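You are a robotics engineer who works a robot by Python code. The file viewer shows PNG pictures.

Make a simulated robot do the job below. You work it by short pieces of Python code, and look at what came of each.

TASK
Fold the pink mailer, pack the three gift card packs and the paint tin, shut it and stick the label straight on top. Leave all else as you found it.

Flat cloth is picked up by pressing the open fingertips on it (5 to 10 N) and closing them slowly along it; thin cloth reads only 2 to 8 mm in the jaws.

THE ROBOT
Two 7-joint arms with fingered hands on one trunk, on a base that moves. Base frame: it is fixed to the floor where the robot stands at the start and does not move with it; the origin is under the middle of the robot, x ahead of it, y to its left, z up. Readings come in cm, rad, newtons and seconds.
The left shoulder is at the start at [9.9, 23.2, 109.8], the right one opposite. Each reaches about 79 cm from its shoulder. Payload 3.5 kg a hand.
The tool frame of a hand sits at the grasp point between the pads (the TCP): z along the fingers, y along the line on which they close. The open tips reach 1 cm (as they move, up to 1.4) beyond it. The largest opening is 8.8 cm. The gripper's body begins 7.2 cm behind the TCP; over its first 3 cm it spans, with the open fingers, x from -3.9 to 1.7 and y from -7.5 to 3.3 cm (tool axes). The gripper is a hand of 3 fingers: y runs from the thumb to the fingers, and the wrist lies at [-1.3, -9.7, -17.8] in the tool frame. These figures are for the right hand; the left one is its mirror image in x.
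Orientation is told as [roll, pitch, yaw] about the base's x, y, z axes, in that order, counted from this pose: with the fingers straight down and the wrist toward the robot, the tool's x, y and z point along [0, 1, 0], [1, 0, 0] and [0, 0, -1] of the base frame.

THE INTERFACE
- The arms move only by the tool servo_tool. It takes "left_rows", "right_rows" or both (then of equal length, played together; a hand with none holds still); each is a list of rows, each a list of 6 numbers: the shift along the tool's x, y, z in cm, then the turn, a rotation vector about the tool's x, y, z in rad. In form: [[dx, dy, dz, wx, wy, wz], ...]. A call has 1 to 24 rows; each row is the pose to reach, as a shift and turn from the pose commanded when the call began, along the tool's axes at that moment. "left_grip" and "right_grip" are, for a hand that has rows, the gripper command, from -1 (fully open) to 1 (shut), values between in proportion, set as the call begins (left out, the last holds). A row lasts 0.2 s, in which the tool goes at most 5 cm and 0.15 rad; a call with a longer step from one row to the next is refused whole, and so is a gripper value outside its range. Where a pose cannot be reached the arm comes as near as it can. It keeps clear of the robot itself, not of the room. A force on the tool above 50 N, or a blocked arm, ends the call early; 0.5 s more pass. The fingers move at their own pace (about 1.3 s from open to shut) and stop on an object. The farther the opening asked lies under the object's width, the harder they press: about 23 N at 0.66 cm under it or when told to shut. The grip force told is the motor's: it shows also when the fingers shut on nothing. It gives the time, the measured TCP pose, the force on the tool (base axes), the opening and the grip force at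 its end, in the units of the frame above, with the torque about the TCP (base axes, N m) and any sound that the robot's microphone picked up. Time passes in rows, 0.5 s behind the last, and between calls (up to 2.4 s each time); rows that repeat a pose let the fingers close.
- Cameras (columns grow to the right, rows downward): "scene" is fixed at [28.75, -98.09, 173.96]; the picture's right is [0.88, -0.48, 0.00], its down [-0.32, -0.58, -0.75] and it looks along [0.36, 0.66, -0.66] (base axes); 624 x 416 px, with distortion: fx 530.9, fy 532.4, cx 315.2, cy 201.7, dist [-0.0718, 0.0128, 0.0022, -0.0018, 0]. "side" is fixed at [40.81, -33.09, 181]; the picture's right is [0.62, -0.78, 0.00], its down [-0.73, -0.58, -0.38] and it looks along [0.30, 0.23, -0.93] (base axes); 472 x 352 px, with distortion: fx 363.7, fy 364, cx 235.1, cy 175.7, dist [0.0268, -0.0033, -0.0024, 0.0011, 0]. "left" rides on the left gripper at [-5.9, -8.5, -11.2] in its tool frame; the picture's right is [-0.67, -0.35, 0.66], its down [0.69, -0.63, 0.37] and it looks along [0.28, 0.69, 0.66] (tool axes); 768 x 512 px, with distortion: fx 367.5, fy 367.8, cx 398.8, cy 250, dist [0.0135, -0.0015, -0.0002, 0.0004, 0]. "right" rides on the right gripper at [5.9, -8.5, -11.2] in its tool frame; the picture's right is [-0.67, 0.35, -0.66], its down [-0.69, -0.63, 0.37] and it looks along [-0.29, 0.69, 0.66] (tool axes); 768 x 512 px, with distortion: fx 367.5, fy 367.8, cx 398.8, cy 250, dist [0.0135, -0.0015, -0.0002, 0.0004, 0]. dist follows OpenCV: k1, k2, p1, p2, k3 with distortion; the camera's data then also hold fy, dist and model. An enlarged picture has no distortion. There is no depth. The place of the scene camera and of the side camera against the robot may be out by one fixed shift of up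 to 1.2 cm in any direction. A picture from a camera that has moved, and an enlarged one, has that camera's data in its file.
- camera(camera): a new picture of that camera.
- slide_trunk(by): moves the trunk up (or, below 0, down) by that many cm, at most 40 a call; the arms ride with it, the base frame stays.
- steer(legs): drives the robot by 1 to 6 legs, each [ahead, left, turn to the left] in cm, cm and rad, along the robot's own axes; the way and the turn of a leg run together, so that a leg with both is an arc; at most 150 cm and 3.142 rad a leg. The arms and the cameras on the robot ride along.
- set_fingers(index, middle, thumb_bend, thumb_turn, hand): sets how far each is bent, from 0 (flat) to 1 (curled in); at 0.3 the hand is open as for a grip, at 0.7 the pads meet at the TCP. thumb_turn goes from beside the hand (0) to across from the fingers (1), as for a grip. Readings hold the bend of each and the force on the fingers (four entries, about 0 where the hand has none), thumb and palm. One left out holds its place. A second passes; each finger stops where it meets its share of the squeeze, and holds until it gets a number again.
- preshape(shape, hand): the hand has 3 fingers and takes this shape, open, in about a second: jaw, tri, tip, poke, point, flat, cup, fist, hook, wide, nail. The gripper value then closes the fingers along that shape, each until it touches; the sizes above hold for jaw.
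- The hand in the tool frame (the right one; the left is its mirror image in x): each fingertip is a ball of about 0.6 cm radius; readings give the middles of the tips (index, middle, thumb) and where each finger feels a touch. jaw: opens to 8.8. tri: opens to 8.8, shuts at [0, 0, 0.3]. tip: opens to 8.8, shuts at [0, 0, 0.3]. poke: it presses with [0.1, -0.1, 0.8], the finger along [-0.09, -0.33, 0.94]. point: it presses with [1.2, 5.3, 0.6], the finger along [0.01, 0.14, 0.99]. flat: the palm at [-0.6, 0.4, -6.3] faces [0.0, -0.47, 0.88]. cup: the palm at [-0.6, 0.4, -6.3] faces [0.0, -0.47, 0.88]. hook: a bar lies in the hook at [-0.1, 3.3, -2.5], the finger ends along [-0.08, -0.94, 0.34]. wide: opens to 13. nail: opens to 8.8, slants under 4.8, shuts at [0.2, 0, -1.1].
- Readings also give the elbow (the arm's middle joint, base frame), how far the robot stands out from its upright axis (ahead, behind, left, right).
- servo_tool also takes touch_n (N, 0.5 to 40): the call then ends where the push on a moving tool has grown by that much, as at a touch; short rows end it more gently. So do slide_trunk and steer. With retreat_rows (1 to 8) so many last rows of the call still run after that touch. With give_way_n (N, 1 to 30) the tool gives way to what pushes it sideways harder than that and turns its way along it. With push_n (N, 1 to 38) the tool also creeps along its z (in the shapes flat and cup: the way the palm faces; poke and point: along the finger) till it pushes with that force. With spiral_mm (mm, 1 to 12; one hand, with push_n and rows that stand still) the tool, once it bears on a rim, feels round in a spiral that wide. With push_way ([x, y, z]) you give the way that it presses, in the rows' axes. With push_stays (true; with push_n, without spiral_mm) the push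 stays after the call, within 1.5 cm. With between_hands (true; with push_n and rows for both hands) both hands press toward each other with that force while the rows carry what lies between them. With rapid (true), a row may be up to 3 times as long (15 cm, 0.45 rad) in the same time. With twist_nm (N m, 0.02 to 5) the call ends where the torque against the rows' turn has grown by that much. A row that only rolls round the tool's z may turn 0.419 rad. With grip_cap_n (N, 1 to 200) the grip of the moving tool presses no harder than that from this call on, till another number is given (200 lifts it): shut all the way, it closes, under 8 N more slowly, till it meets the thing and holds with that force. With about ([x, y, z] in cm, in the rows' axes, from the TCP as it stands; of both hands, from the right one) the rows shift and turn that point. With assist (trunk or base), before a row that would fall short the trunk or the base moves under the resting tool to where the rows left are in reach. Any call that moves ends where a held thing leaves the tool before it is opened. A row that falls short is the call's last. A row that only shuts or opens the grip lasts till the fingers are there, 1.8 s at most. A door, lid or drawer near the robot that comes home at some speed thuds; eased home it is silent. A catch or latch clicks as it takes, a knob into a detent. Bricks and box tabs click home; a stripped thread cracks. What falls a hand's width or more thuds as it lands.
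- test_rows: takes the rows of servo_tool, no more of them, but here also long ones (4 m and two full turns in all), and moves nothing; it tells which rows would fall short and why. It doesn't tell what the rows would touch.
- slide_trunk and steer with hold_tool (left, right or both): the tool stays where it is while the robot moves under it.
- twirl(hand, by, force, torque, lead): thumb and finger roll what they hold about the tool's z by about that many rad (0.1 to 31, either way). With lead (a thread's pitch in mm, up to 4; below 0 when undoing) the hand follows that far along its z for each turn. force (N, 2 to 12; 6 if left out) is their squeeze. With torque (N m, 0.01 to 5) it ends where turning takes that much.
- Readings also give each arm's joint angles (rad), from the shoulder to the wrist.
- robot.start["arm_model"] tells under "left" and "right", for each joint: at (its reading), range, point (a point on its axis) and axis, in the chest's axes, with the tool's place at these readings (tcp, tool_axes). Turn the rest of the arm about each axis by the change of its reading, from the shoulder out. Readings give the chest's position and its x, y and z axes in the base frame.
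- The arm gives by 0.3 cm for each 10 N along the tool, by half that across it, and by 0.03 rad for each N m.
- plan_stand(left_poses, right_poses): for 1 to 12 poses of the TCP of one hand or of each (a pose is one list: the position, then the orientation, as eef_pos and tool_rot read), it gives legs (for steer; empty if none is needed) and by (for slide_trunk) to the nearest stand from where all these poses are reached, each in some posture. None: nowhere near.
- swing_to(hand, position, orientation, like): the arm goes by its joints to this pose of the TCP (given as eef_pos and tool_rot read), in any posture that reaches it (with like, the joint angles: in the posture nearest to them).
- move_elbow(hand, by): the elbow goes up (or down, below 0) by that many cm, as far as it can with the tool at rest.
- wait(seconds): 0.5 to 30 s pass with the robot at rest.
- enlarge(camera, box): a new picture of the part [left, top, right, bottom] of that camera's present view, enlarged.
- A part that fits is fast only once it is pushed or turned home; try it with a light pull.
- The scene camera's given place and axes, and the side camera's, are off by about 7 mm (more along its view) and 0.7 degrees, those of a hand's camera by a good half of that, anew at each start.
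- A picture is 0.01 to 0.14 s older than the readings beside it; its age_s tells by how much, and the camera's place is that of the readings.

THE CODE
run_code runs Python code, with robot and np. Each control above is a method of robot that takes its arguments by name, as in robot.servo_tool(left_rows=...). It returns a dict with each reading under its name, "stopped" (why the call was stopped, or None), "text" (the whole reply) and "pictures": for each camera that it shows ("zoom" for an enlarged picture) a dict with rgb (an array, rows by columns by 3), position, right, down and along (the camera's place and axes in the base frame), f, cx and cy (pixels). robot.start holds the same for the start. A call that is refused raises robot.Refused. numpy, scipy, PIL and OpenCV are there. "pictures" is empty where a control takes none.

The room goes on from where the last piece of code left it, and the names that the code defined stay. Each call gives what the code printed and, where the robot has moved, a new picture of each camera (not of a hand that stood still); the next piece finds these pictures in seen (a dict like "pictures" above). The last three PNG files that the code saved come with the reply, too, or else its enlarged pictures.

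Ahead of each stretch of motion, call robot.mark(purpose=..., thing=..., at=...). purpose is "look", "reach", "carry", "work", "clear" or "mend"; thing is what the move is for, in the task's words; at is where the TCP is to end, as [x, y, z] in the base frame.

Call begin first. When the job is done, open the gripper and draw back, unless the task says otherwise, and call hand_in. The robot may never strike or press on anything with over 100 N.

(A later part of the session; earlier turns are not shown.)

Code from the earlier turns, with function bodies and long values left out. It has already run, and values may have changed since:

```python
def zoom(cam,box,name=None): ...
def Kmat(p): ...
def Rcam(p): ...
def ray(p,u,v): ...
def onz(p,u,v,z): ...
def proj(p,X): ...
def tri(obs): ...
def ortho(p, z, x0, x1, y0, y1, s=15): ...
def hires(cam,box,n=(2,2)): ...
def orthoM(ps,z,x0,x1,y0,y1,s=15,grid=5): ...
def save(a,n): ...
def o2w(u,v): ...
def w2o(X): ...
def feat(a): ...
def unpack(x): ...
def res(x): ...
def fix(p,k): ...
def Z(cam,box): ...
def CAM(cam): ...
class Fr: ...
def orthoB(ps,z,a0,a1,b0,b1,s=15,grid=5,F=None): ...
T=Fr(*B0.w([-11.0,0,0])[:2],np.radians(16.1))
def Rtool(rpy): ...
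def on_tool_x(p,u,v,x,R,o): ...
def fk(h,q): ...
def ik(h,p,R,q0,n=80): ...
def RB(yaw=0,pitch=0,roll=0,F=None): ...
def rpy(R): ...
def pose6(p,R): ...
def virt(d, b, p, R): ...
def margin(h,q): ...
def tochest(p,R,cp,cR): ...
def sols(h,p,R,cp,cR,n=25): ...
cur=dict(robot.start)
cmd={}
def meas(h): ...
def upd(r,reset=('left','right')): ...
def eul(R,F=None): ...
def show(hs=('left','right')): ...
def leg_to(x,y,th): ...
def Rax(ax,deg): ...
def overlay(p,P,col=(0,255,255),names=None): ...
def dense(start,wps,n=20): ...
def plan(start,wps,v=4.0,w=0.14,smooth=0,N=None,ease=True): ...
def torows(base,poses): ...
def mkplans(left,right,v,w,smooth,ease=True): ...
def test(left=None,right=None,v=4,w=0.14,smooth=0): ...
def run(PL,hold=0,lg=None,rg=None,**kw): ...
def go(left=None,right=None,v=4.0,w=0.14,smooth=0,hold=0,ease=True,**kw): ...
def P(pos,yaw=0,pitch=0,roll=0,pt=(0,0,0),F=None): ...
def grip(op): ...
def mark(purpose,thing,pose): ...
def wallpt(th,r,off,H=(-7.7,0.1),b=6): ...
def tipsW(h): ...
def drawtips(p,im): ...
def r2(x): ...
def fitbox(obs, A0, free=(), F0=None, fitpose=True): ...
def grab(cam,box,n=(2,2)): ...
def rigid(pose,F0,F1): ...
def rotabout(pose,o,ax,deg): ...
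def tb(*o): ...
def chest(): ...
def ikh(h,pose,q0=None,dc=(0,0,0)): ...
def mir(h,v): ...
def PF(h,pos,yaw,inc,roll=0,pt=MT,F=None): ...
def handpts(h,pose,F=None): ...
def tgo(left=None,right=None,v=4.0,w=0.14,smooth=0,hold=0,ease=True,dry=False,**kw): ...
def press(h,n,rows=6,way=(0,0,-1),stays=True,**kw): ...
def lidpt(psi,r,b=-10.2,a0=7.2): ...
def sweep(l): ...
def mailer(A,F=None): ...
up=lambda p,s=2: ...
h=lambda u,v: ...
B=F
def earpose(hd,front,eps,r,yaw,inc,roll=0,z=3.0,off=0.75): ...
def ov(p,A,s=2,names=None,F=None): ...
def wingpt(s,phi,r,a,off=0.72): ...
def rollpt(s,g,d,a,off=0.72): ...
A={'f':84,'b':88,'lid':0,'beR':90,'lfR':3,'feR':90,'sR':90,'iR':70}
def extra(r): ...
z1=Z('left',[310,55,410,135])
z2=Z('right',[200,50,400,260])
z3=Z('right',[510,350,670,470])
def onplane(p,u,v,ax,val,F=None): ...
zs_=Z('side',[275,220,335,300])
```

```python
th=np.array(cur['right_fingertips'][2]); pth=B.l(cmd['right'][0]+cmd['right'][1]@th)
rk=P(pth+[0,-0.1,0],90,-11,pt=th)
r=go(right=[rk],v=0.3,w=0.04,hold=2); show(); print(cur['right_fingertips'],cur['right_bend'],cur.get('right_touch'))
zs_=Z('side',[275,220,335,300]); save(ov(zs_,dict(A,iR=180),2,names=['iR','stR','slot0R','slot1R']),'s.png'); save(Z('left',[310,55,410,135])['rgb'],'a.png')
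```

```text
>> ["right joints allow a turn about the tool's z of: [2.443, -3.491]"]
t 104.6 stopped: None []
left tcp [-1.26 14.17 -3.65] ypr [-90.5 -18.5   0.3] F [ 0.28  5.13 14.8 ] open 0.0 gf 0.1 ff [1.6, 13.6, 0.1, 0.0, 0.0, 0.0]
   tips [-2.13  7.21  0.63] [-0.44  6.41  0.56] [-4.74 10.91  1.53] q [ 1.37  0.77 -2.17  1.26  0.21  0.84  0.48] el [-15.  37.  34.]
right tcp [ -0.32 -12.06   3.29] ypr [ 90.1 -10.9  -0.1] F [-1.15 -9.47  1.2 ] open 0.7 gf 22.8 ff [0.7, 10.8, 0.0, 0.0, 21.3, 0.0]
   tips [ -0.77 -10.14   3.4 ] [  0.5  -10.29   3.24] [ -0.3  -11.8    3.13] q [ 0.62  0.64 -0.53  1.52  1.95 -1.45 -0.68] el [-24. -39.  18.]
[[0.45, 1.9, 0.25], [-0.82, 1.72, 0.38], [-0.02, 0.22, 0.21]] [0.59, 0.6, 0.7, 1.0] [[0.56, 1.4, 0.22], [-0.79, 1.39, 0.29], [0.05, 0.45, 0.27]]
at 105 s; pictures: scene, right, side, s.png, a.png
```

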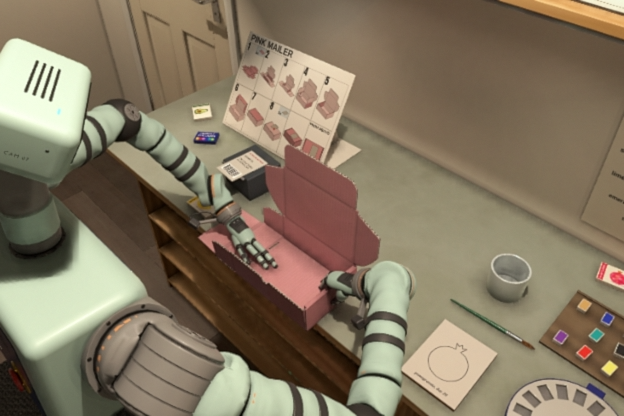

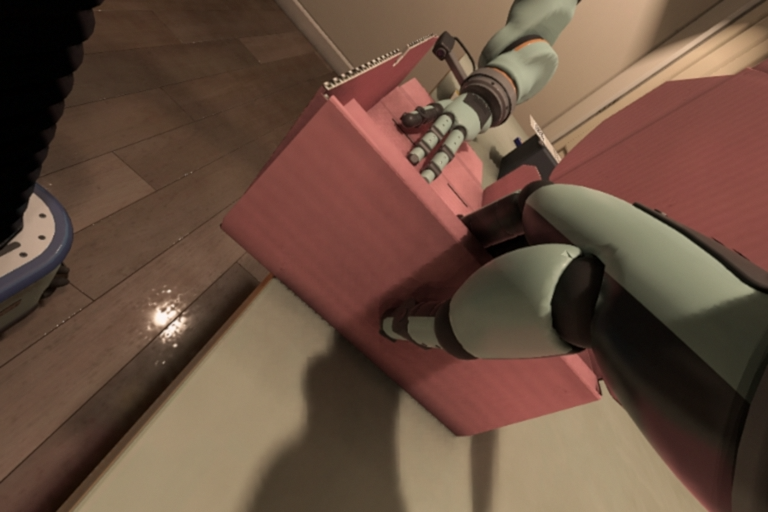

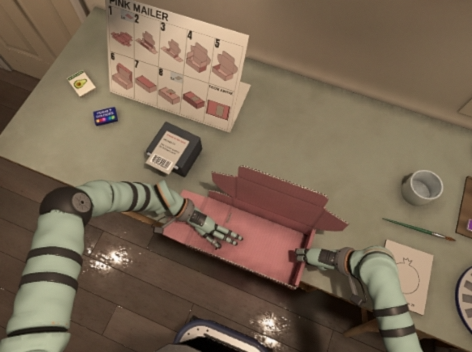

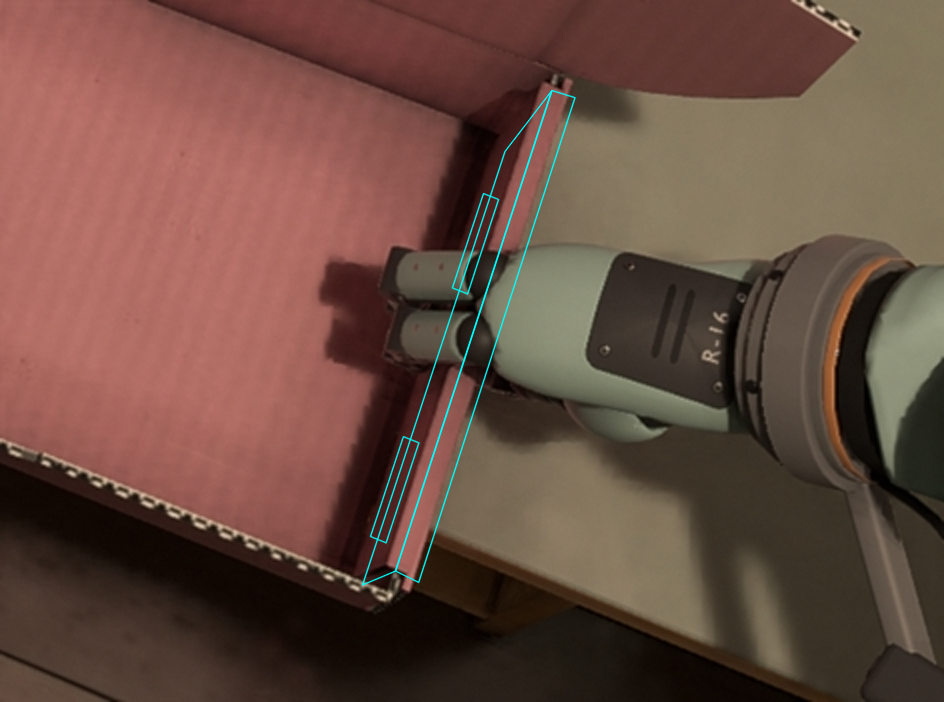

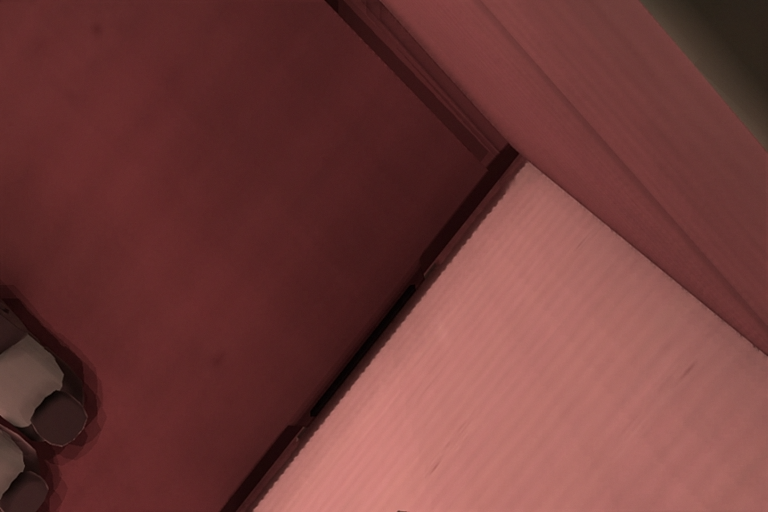

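```python
print([k for k in r.keys() if not k.startswith(('left_','right_'))], r['text'][-300:])
mid=np.array([0,0.95,0.3])
rk=P([-0.25,-11.5,2.95],90,2,pt=mid)
r=go(right=[rk],v=0.3,w=0.05,hold=2); show(); print(cur['right_fingertips'],cur['right_bend'],cur.get('right_touch'))
zs_=Z('side',[275,220,335,300]); save(ov(zs_,dict(A,iR=180),2,names=['iR','stR','slot0R','slot1R']),'s.png'); save(Z('left',[310,55,410,135])['rgb'],'a.png')
```

```text
['stopped', 'text', 't', "right joints allow a turn about the tool's z of", 'trunk travel left (down, up)', 'robot x, y, heading', 'stands out', 'chest position', 'chest axes', 'pictures'] turn about the tool's z of: [2.443, -3.491]
trunk travel left (down, up): [-26.4, 19.1]
robot x, y, heading: [15.59, -40.62, 0.299]
stands out: [53.3, 25.1, 44.1, 46.7]
chest position: [16.12, -40.46, 118.74]
chest axes: [[0.9499, 0.2966, -0.0988], [-0.2979, 0.9546, 0.0015], [0.0948, 0.028, 0.9951]]
>> ["right joints allow a turn about the tool's z of: [2.443, -3.665]"]
t 106.8 stopped: None []
left tcp [-1.33 14.2  -3.81] ypr [-90.5 -18.4   0.2] F [ 0.45  3.62 14.2 ] open 0.0 gf 0.0 ff [1.4, 11.8, 0.0, 0.1, 0.1, 0.1]
   tips [-2.49  7.19  0.81] [-0.57  6.19  0.64] [-4.81 10.94  1.37] q [ 1.37  0.77 -2.18  1.25  0.21  0.84  0.49] el [-15.  37.  34.]
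right tcp [ -0.26 -12.19   3.53] ypr [90.4  1.3  0.2] F [-0.53  0.68  4.8 ] open 1.01 gf 22.6 ff [1.6, 18.6, 0.1, 0.0, 18.6, 0.0]
   tips [ -0.83 -10.08   3.2 ] [  0.64 -10.29   3.19] [ -0.24 -11.89   3.47] q [ 0.72  0.67 -0.65  1.57  1.82 -1.51 -0.47] el [-22. -39.  21.]
[[0.55, 2.12, 0.29], [-0.92, 1.9, 0.3], [-0.03, 0.3, 0.05]] [0.57, 0.59, 0.7, 1.0] [[0.48, 1.58, 0.29], [-0.99, 1.53, 0.32], [-0.03, 0.62, 0.05]]
at 107 s; pictures: scene, right, left, side, s.png, a.png
```

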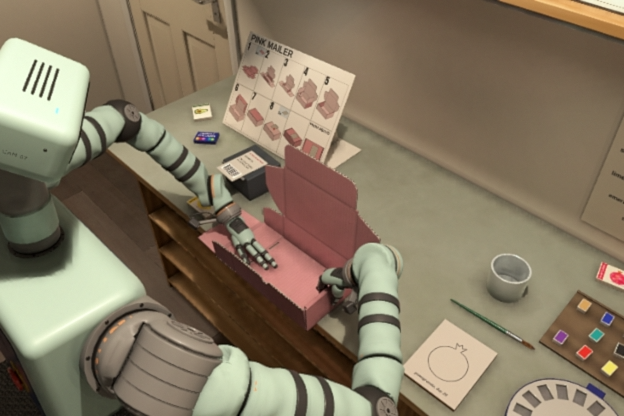

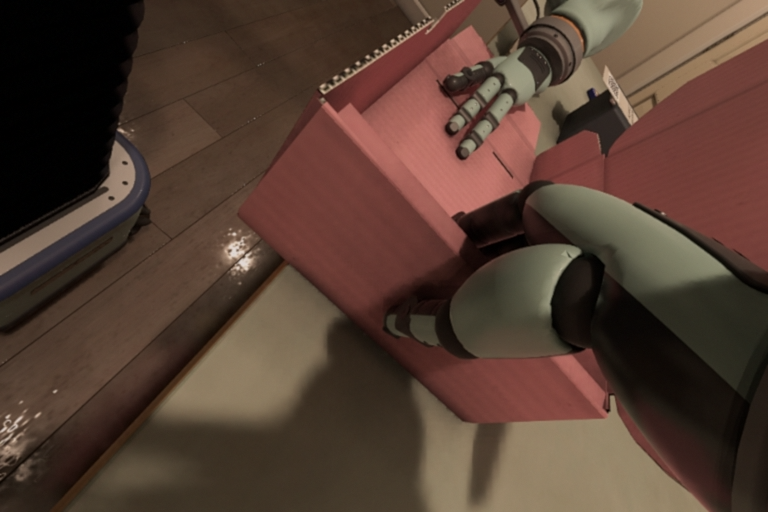

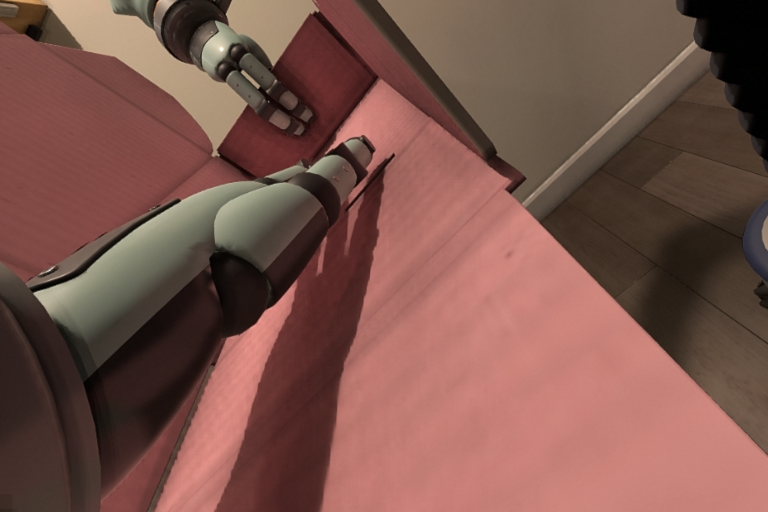

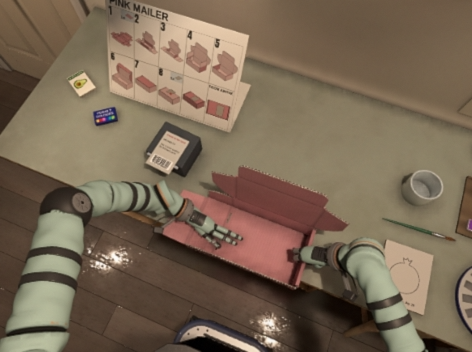

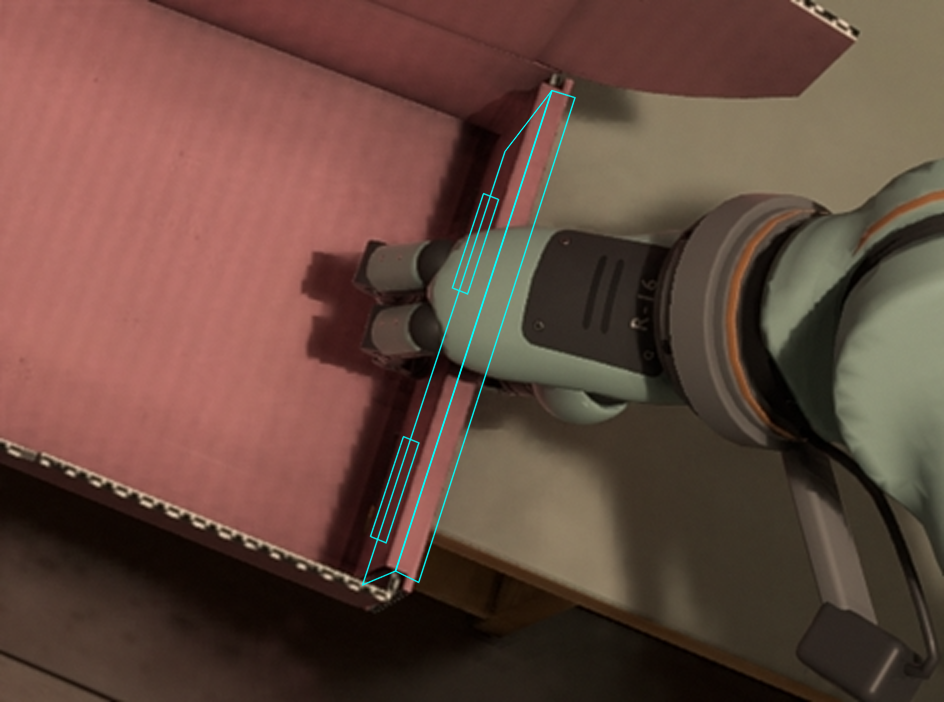

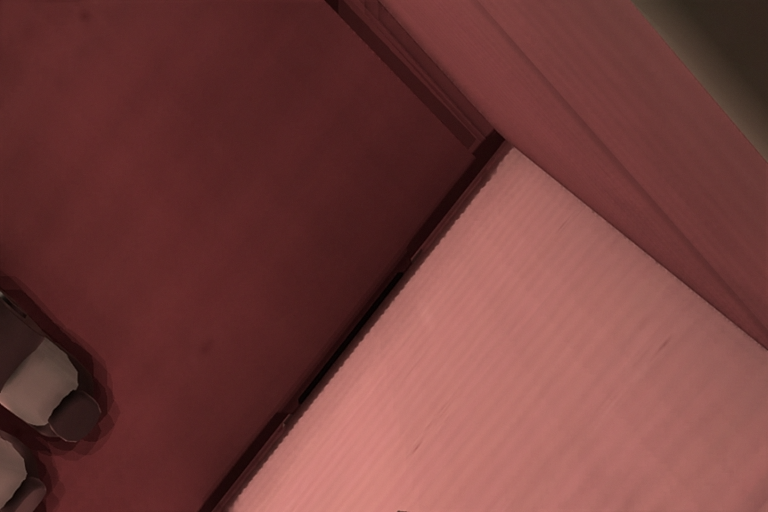

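```python
r=go(right=[P([-0.25,-11.3,3.5],90,1)],v=0.3,hold=1,rg=0.55); show(); print(cur['right_fingertips'],cur['right_bend'],cur.get('right_touch'))
zs_=Z('side',[275,220,335,300]); save(up(zs_,2),'s.png'); save(Z('left',[310,55,410,135])['rgb'],'a.png')
```

```text
>> ["right joints allow a turn about the tool's z of: [2.443, -3.665]", 'heard: click, click']
t 109.2 stopped: None [('heard', 'click, click')]
left tcp [-1.27 14.22 -3.81] ypr [-90.4 -18.3   0.3] F [-0.91  2.88 14.7 ] open 0.0 gf 0.0 ff [1.8, 12.6, 0.0, 0.1, 0.1, 0.0]
   tips [-2.33  7.2   0.77] [-0.38  6.28  0.44] [-4.74 10.95  1.36] q [ 1.37  0.77 -2.17  1.26  0.21  0.84  0.48] el [-15.  37.  34.]
right tcp [ -0.37 -11.36   3.31] ypr [90.2  0.9  0.2] F [-0.06 -0.19  0.3 ] open 3.04 gf 0.1 ff [0.1, 0.0, 0.0, 0.1, 0.1, 0.0]
   tips [-0.93 -9.25  2.99] [ 0.53 -9.25  2.9 ] [ -0.32 -13.46   3.1 ] q [ 0.72  0.66 -0.66  1.57  1.8  -1.5  -0.46] el [-22. -38.  20.]
[[0.55, 2.12, 0.29], [-0.91, 2.11, 0.37], [-0.05, -2.09, 0.24]] [0.57, 0.57, 0.56, 1.0] [[0.48, 1.58, 0.29], [-0.99, 1.53, 0.32], [-0.03, 0.62, 0.05]]
at 109 s; pictures: scene, right, side, s.png, a.png
```

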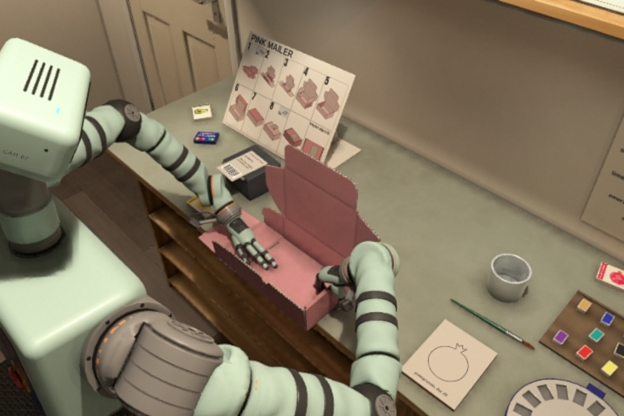

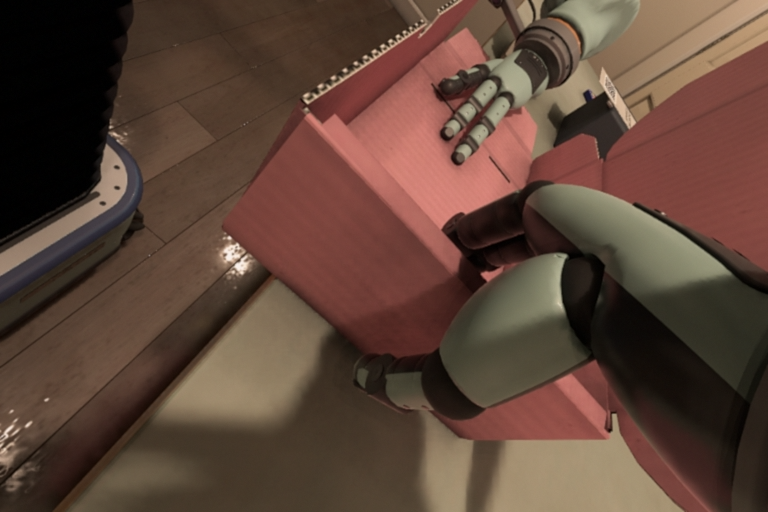

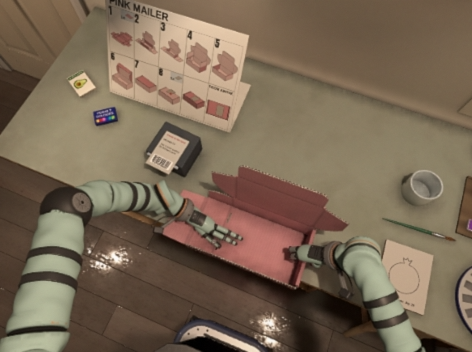

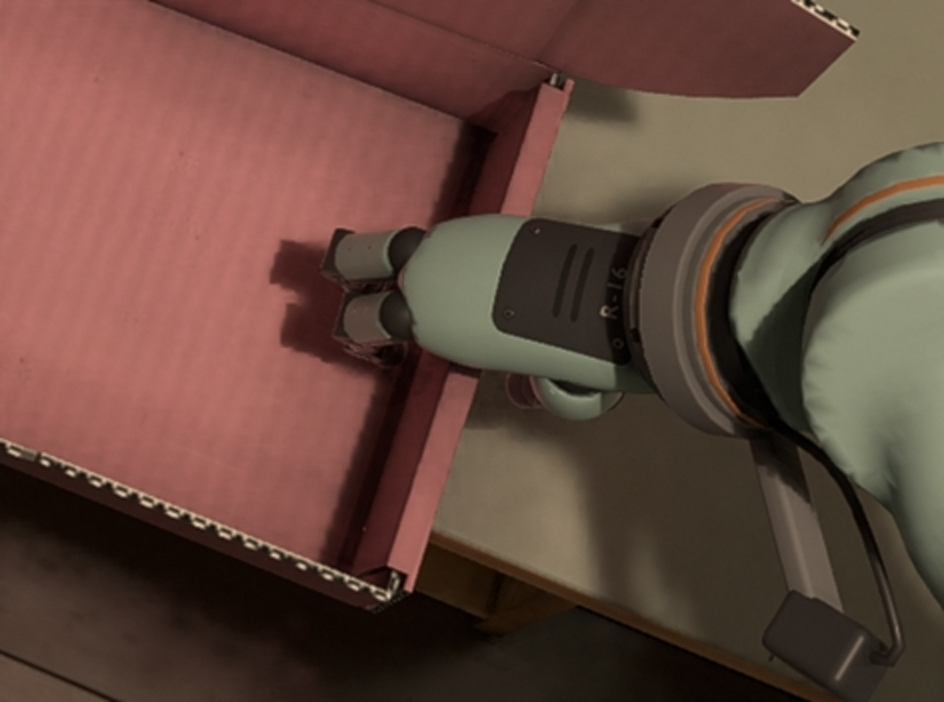

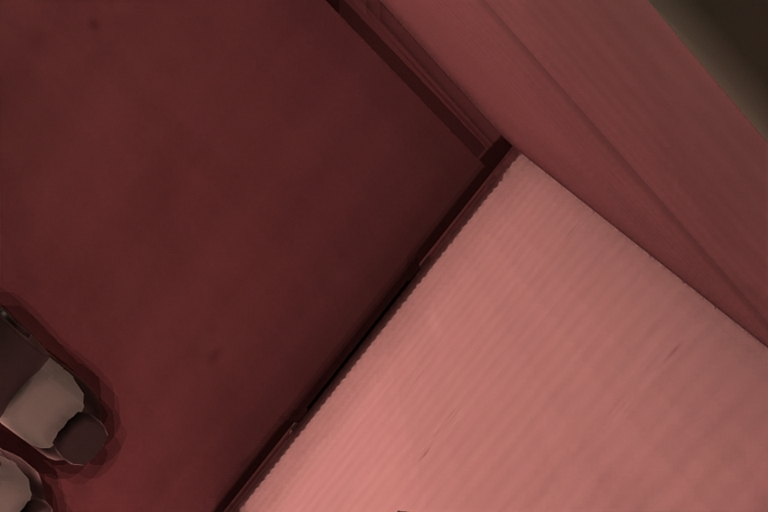

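```python
for k in [k for k in cur if k=='heard' or k.endswith('_touch')]: cur.pop(k)
_upd=upd
def upd(r,reset=('left','right')):
    for k in [k for k in cur if k=='heard' or k.endswith('_touch')]: cur.pop(k)
    return _upd(r,reset)
Rh0=PF('right',[1.0,-0.8,9.8],88,54,0); Rh1=PF('right',[1.0,-0.8,1.1],88,54,0)
mark('clear','pink mailer right side wall',P([-0.4,-11.3,10]))
if tgo(right=[P([-0.35,-11.3,9.2],90,3),Rh0],v=3.5,smooth=10):
    upd(robot.preshape(shape='flat',hand='right'),reset=()); print(cur['right_fingertips']); print(handpts('right',Rh1))
    mark('work','pink mailer (hold the base down)',Rh1)
    if tgo(right=[Rh1],v=3): press('right',13,rows=5)
    show(); print(cur.get('right_touch'))
    pr_=CAM('right'); save(drawtips(pr_,overlay(pr_,mailer(dict(A,iR=180)),names=['base','slot0L','slot1L','feL','beL','f'])),'r.png')
```

```text
>> ["right joints allow a turn about the tool's z of: [1.745, -1.571]"]
[[1.1, 7.68, -1.73], [-0.88, 8.5, -1.13], [3.73, 4.46, -3.74]]
i[-1.  -1.9  1.5] m[ 1.  -1.3  0.7] th[-3.7 -4.4  4.2] mcp[-0.  -5.8  7.6] fl[  1.1 -11.5  13.9] wr[  1.  -14.9  21.3] cam[ -6.3 -15.4  15.5]
>> ["right joints allow a turn about the tool's z of: [2.443, -3.84]"]
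["right joints allow a turn about the tool's z of: [2.443, -3.84]"]
t 114.2 stopped: None []
left tcp [-1.35 14.28 -3.7 ] ypr [-90.5 -18.4   0.4] F [ 0.47  2.99 14.2 ] open 8.05 gf 0.1 ff [1.7, 12.8, 0.0, 0.1, 0.0, 0.0]
   tips [-2.34  7.28  0.8 ] [-0.48  6.32  0.62] [-4.84 11.02  1.47] q [ 1.37  0.77 -2.17  1.25  0.21  0.84  0.48] el [-15.  37.  34.]
right tcp [-0.19 -9.84  0.67] ypr [87.8 12.9 -0.2] F [ 0.78 -3.68  6.9 ] open 8.07 gf 0.1 ff [0.0, 7.2, 0.1, 0.0, 0.0, 0.1]
   tips [-0.87 -1.6   0.91] [ 1.01 -0.6   0.52] [-3.39 -4.2   3.4 ] q [ 0.82  0.59 -0.82  1.52  1.63 -1.53 -0.26] el [-20. -36.  21.]
[None, [-0.86, 9.29, -1.64], None]
at 114 s; pictures: scene, right, left, side, r.png
```

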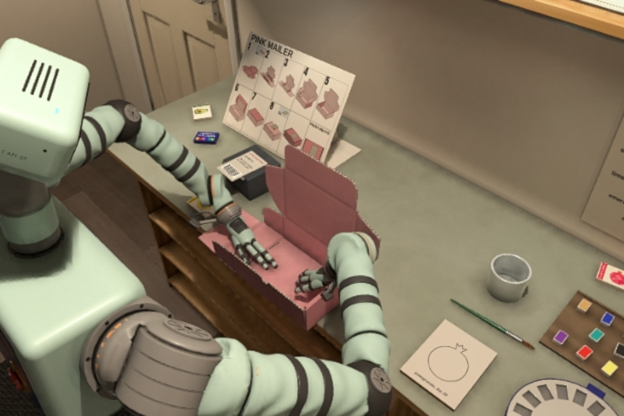

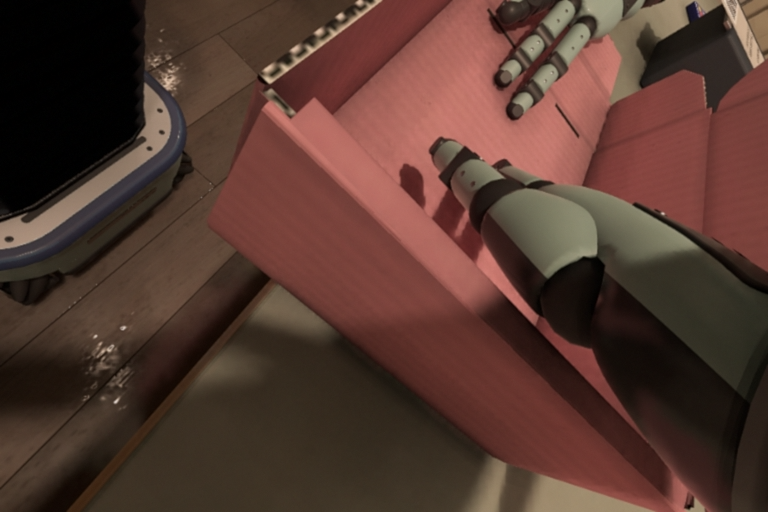

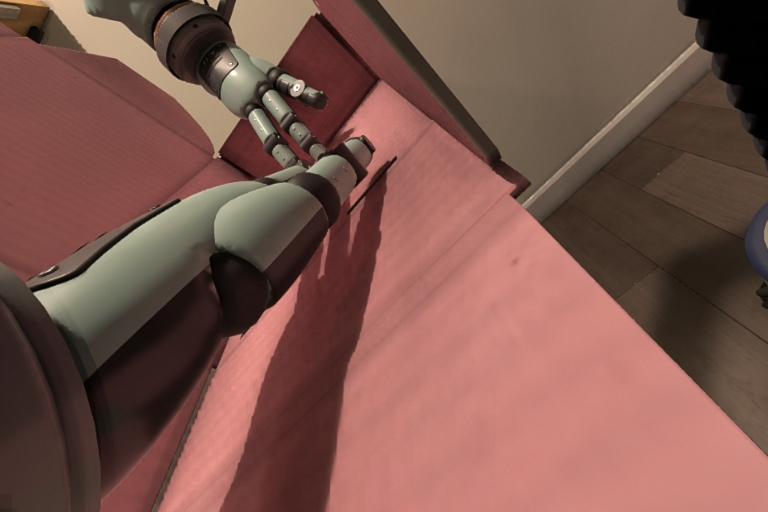

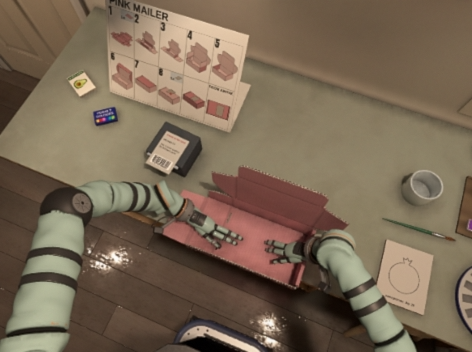

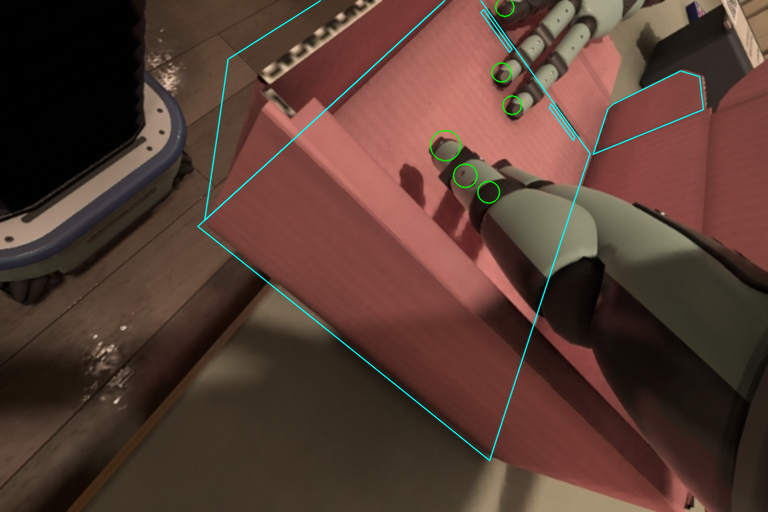

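```python
cmd['left']=meas('left')
a0=[PF('left',[-0.4,8,3],-90,27,0),PF('left',[1.5,19,4],-88,40,0),PF('left',[5,21.3,4],-86,45,0),PF('left',[11.6,20.8,3.6],-85,45,0),PF('left',[11.0,16.6,3.0],-86,45,0)]
ea=[earpose('left',False,e,r,yaw,inc,0) for e,r,yaw,inc in ((0,5.5,-88,45),(20,5.6,-90,45),(45,5.0,-90,42),(70,4.7,-90,38),(95,4.8,-90,34),(112,4.9,-90,32),(131,5.0,-90,30))]
eb=[earpose('left',False,e,r,-90,30,0) for e,r in ((100,5.0),)]+[PF('left',[2.3,15.5,3.6],-88,30,0)]
for x in a0+ea+eb: print(handpts('left',x,T))
print(tgo(left=a0+ea+eb,dry=True))
```

```text
i[2.4 9.6 3.2] m[4.3 8.7 2.9] th[-0.2 13.2  4.3] mcp[ 3.2 16.2  6.5] fl[ 4.5 24.1  9.6] wr[ 4.4 30.5 14.6] cam[-2.8 28.4  9.1]
i[ 4.2 20.5  4.4] m[ 6.1 19.7  3.9] th[ 1.5 23.7  6.2] mcp[ 4.8 26.2  9. ] fl[ 5.8 33.2 13.8] wr[ 5.6 38.3 20.1] cam[-1.6 37.3 14.3]
i[ 7.6 22.7  4.5] m[ 9.6 22.1  3.9] th[ 4.9 25.6  6.6] mcp[ 8.1 28.   9.6] fl[ 8.9 34.7 15. ] wr[ 8.5 39.2 21.7] cam[ 1.4 38.4 15.9]
i[14.2 22.2  4.1] m[16.2 21.6  3.5] th[11.4 25.1  6.2] mcp[14.6 27.6  9.2] fl[15.3 34.2 14.6] wr[14.9 38.7 21.3] cam[ 7.7 37.8 15.5]
i[13.7 18.1  3.5] m[15.6 17.4  2.9] th[10.9 21.   5.6] mcp[14.2 23.4  8.6] fl[14.9 30.  14. ] wr[14.6 34.5 20.7] cam[ 7.4 33.8 14.9]
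i[13.1 17.9  3. ] m[15.  17.2  2.5] th[10.5 20.9  5.1] mcp[13.8 23.2  8.1] fl[14.8 29.8 13.5] wr[14.6 34.3 20.2] cam[ 7.4 33.8 14.4]
i[11.2 17.9  3. ] m[13.  17.1  2.5] th[ 8.6 21.   5.1] mcp[12.  23.2  8.1] fl[13.3 29.7 13.5] wr[13.2 34.2 20.2] cam[ 6.  34.  14.4]
i[ 9.4 16.4  3. ] m[11.3 15.6  2.5] th[ 6.8 19.7  5. ] mcp[10.2 21.9  7.8] fl[11.5 28.8 12.9] wr[11.4 33.7 19.4] cam[ 4.2 33.1 13.5]
i[ 6.4 15.5  3.4] m[ 8.3 14.7  2.9] th[ 3.8 18.8  5.1] mcp[ 7.2 21.3  7.8] fl[ 8.5 28.5 12.4] wr[ 8.4 33.8 18.5] cam[ 1.2 32.9 12.7]
i[ 5.7 13.5  3.3] m[ 7.6 12.7  2.9] th[ 3.2 17.   4.8] mcp[ 6.6 19.7  7.3] fl[ 7.8 27.1 11.4] wr[ 7.7 32.9 17.1] cam[ 0.6 31.5 11.4]
i[ 5.7 12.1  3.3] m[ 7.6 11.2  2.9] th[ 3.2 15.6  4.6] mcp[ 6.6 18.3  7.1] fl[ 7.8 26.  10.9] wr[ 7.8 31.9 16.4] cam[ 0.6 30.3 10.8]
i[ 6.3 10.5  3.3] m[8.2 9.6 2.9] th[ 3.8 14.1  4.5] mcp[ 7.2 16.9  6.8] fl[ 8.4 24.6 10.4] wr[ 8.3 30.8 15.7] cam[ 1.2 29.  10.1]
i[ 5.5 13.1  3.3] m[ 7.4 12.2  2.9] th[ 3.  16.6  4.5] mcp[ 6.4 19.5  6.8] fl[ 7.6 27.2 10.4] wr[ 7.5 33.3 15.7] cam[ 0.4 31.6 10.1]
i[ 5.  17.1  3.9] m[ 6.9 16.2  3.5] th[ 2.3 20.5  5.1] mcp[ 5.6 23.5  7.4] fl[ 6.6 31.3 11. ] wr[ 6.3 37.4 16.3] cam[-0.8 35.4 10.7]
14 rows; every row is in reach
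True
at 114 s; pictures: scene, side
```

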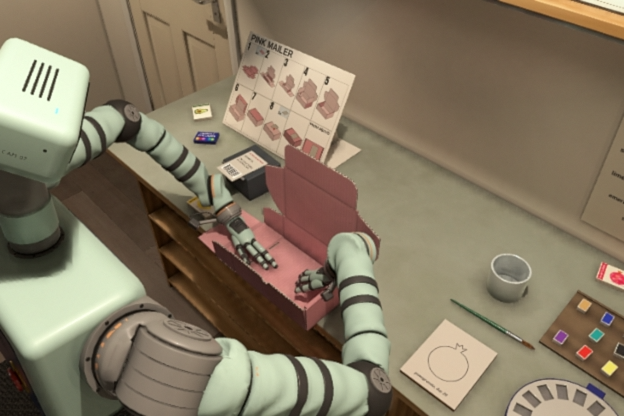

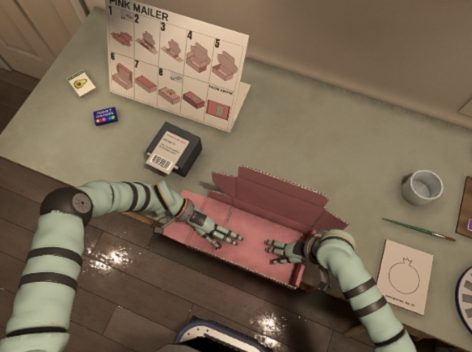

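```python
a0=[PF('left',[-0.4,8,3],-90,27,0),PF('left',[2,17,6.5],-88,40,0),PF('left',[5.5,19.8,7.6],-86,45,0),PF('left',[11.8,19.3,7.4],-85,46,0),PF('left',[11.2,16.6,3.2],-86,46,0)]
mark('reach','pink mailer left back ear',a0[-1])
if tgo(left=a0,v=3.5,smooth=12):
    show(['left'])
    mark('work','pink mailer left back ear',ea[-1])
    tgo(left=ea,v=1.1,hold=1); show(); pA=Z('side',[165,165,275,260])
    tgo(left=eb,v=2.5); zs_=Z('side',[165,165,275,260])
    A.update(f=88,iR=180,beL=88)
    nm=['feL','beL','f','slot0L','slot1L','lfL']
    save(np.hstack([ov(pA,dict(A,beL=131),names=nm),ov(zs_,A,names=nm)]),'s.png')
```

```text
>> ["left joints allow a turn about the tool's z of: [0.349, -1.047]"]
t 116.7 stopped: None []
left tcp [ 9.67 25.17  2.32] ypr [-86.2   8.4  -0.1] F [0.12 0.07 0.9 ] open 8.05 gf 0.1 ff [0.0, 0.0, 0.0, 0.0, 0.0, 0.1]
   tips [ 9.29 16.83  3.23] [11.24 16.21  2.59] [ 6.61 19.68  5.48] q [ 1.53  0.74 -2.18  0.9  -0.48  1.01  1.14] el [-13.  35.  38.]
>> ["left joints allow a turn about the tool's z of: [4.363, -2.618]"]
t 120.3 stopped: None []
left tcp [ 2.48 17.23 -0.74] ypr [-90.1  -7.7  -0.4] F [-0.91  0.79 -0.6 ] open 0.0 gf 0.0 ff [0.1, 1.3, 0.0, 0.0, 0.0, 0.1]
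   tips [1.53 9.53 2.53] [3.4  8.61 2.32] [-0.93 13.04  3.77] q [ 1.38  0.84 -1.97  1.23 -0.36  0.8   1.02] el [-15.  38.  35.]
right tcp [-0.26 -9.51  0.79] ypr [88.  11.5 -0.2] F [ 0.62  2.42 13.2 ] open 0.0 gf 0.1 ff [0.0, 13.5, 0.1, 0.1, 0.0, 0.0]
   tips [-1.01 -1.07  1.22] [ 0.97 -0.51  0.56] [-3.51 -4.    3.64] q [ 0.81  0.59 -0.81  1.53  1.63 -1.51 -0.28] el [-20. -36.  21.]
>> ["left joints allow a turn about the tool's z of: [4.189, -2.618]"]
at 122 s; pictures: scene, right, left, side, s.png
```

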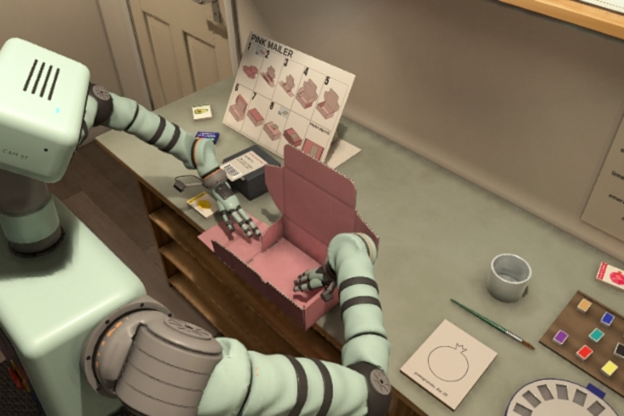

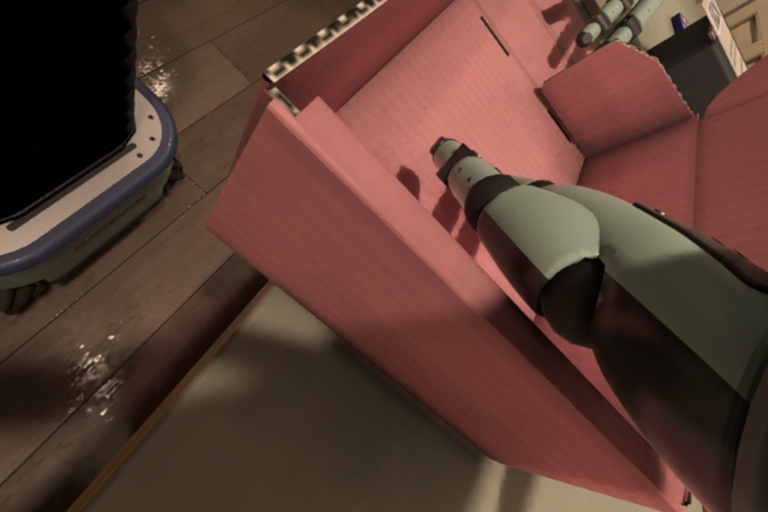

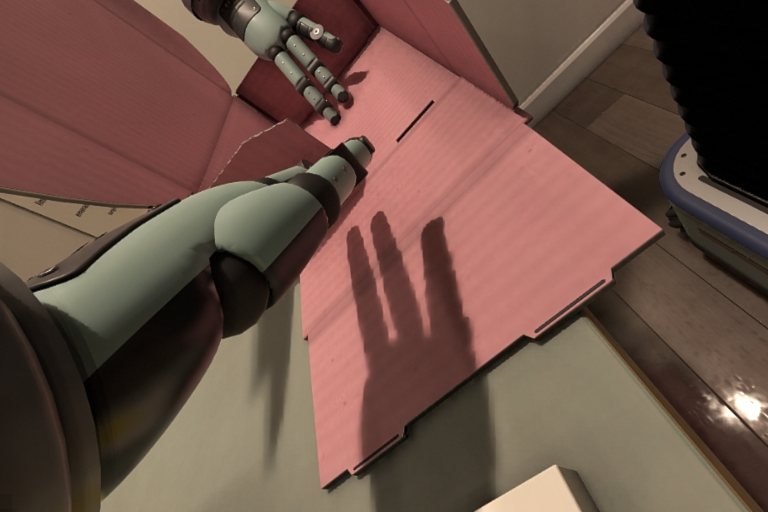

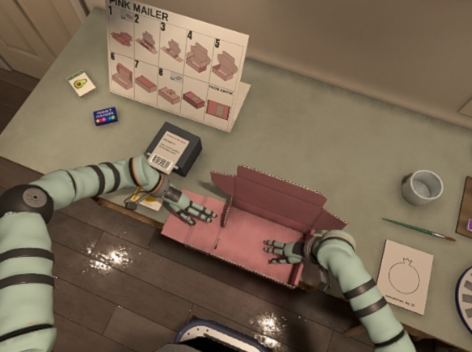

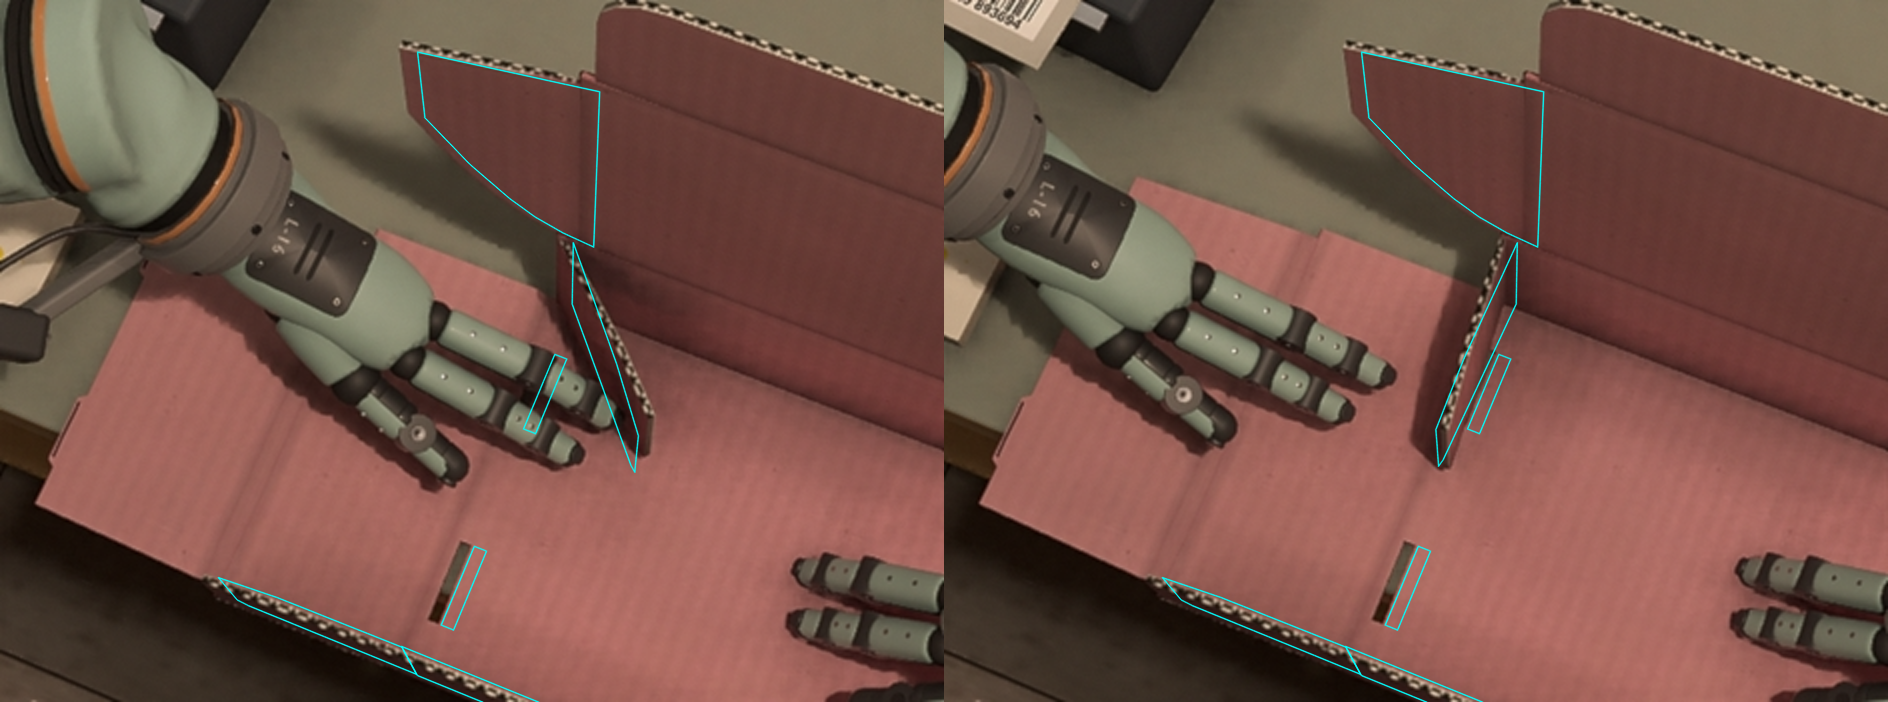

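```python
B=Fr(*B.w([0.02,0.55,0])[:2],B.th)
e0=PF('left',[-9.4,17.2,3.2],-86,28,0)
ea=[earpose('left',True,e,r,yaw,28,0) for e,r,yaw in ((0,5.4,-84),(20,5.5,-86),(45,5.5,-88),(70,5.5,-90),(95,5.3,-90),(112,4.6,-90),(130,4.6,-90))]
eb=[earpose('left',True,e,r,-90,28,0) for e,r in ((100,5.3),)]+[PF('left',[-3.5,15.5,3.6],-86,26,0)]
mark('reach','pink mailer left front ear',e0)
if tgo(left=[PF('left',[-2.5,21.5,3.8],-86,28,0),PF('left',[-9.6,21.5,3.6],-84,28,0),e0],v=3.5,smooth=15):
    mark('work','pink mailer left front ear',ea[-1])
    tgo(left=ea,v=1.1,hold=1); show(['left']); pA=Z('side',[165,175,275,270])
    tgo(left=eb,v=2.5); zs_=Z('side',[165,175,275,270])
    A.update(feL=90,beL=92)
    save(np.hstack([ov(pA,dict(A,feL=130),names=nm),ov(zs_,A,names=nm)]),'s.png')
```

```text
>> ["left joints allow a turn about the tool's z of: [3.84, -2.618]"]
>> ["left joints allow a turn about the tool's z of: [4.189, -2.618]"]
t 127.7 stopped: None []
left tcp [-2.83 16.57 -1.44] ypr [-90.4  -9.7  -0. ] F [1.17 1.11 0.3 ] open 8.01 gf 0.0 ff [1.1, 0.1, 0.1, 0.0, 0.0, 0.0]
   tips [-3.86  9.01  1.92] [-2.    8.08  1.39] [-6.28 12.56  3.2 ] q [ 1.34  0.96 -1.97  1.48 -0.3   0.63  0.99] el [-17.  41.  36.]
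>> ["left joints allow a turn about the tool's z of: [4.014, -2.618]"]
at 129 s; pictures: scene, left, side, s.png
```

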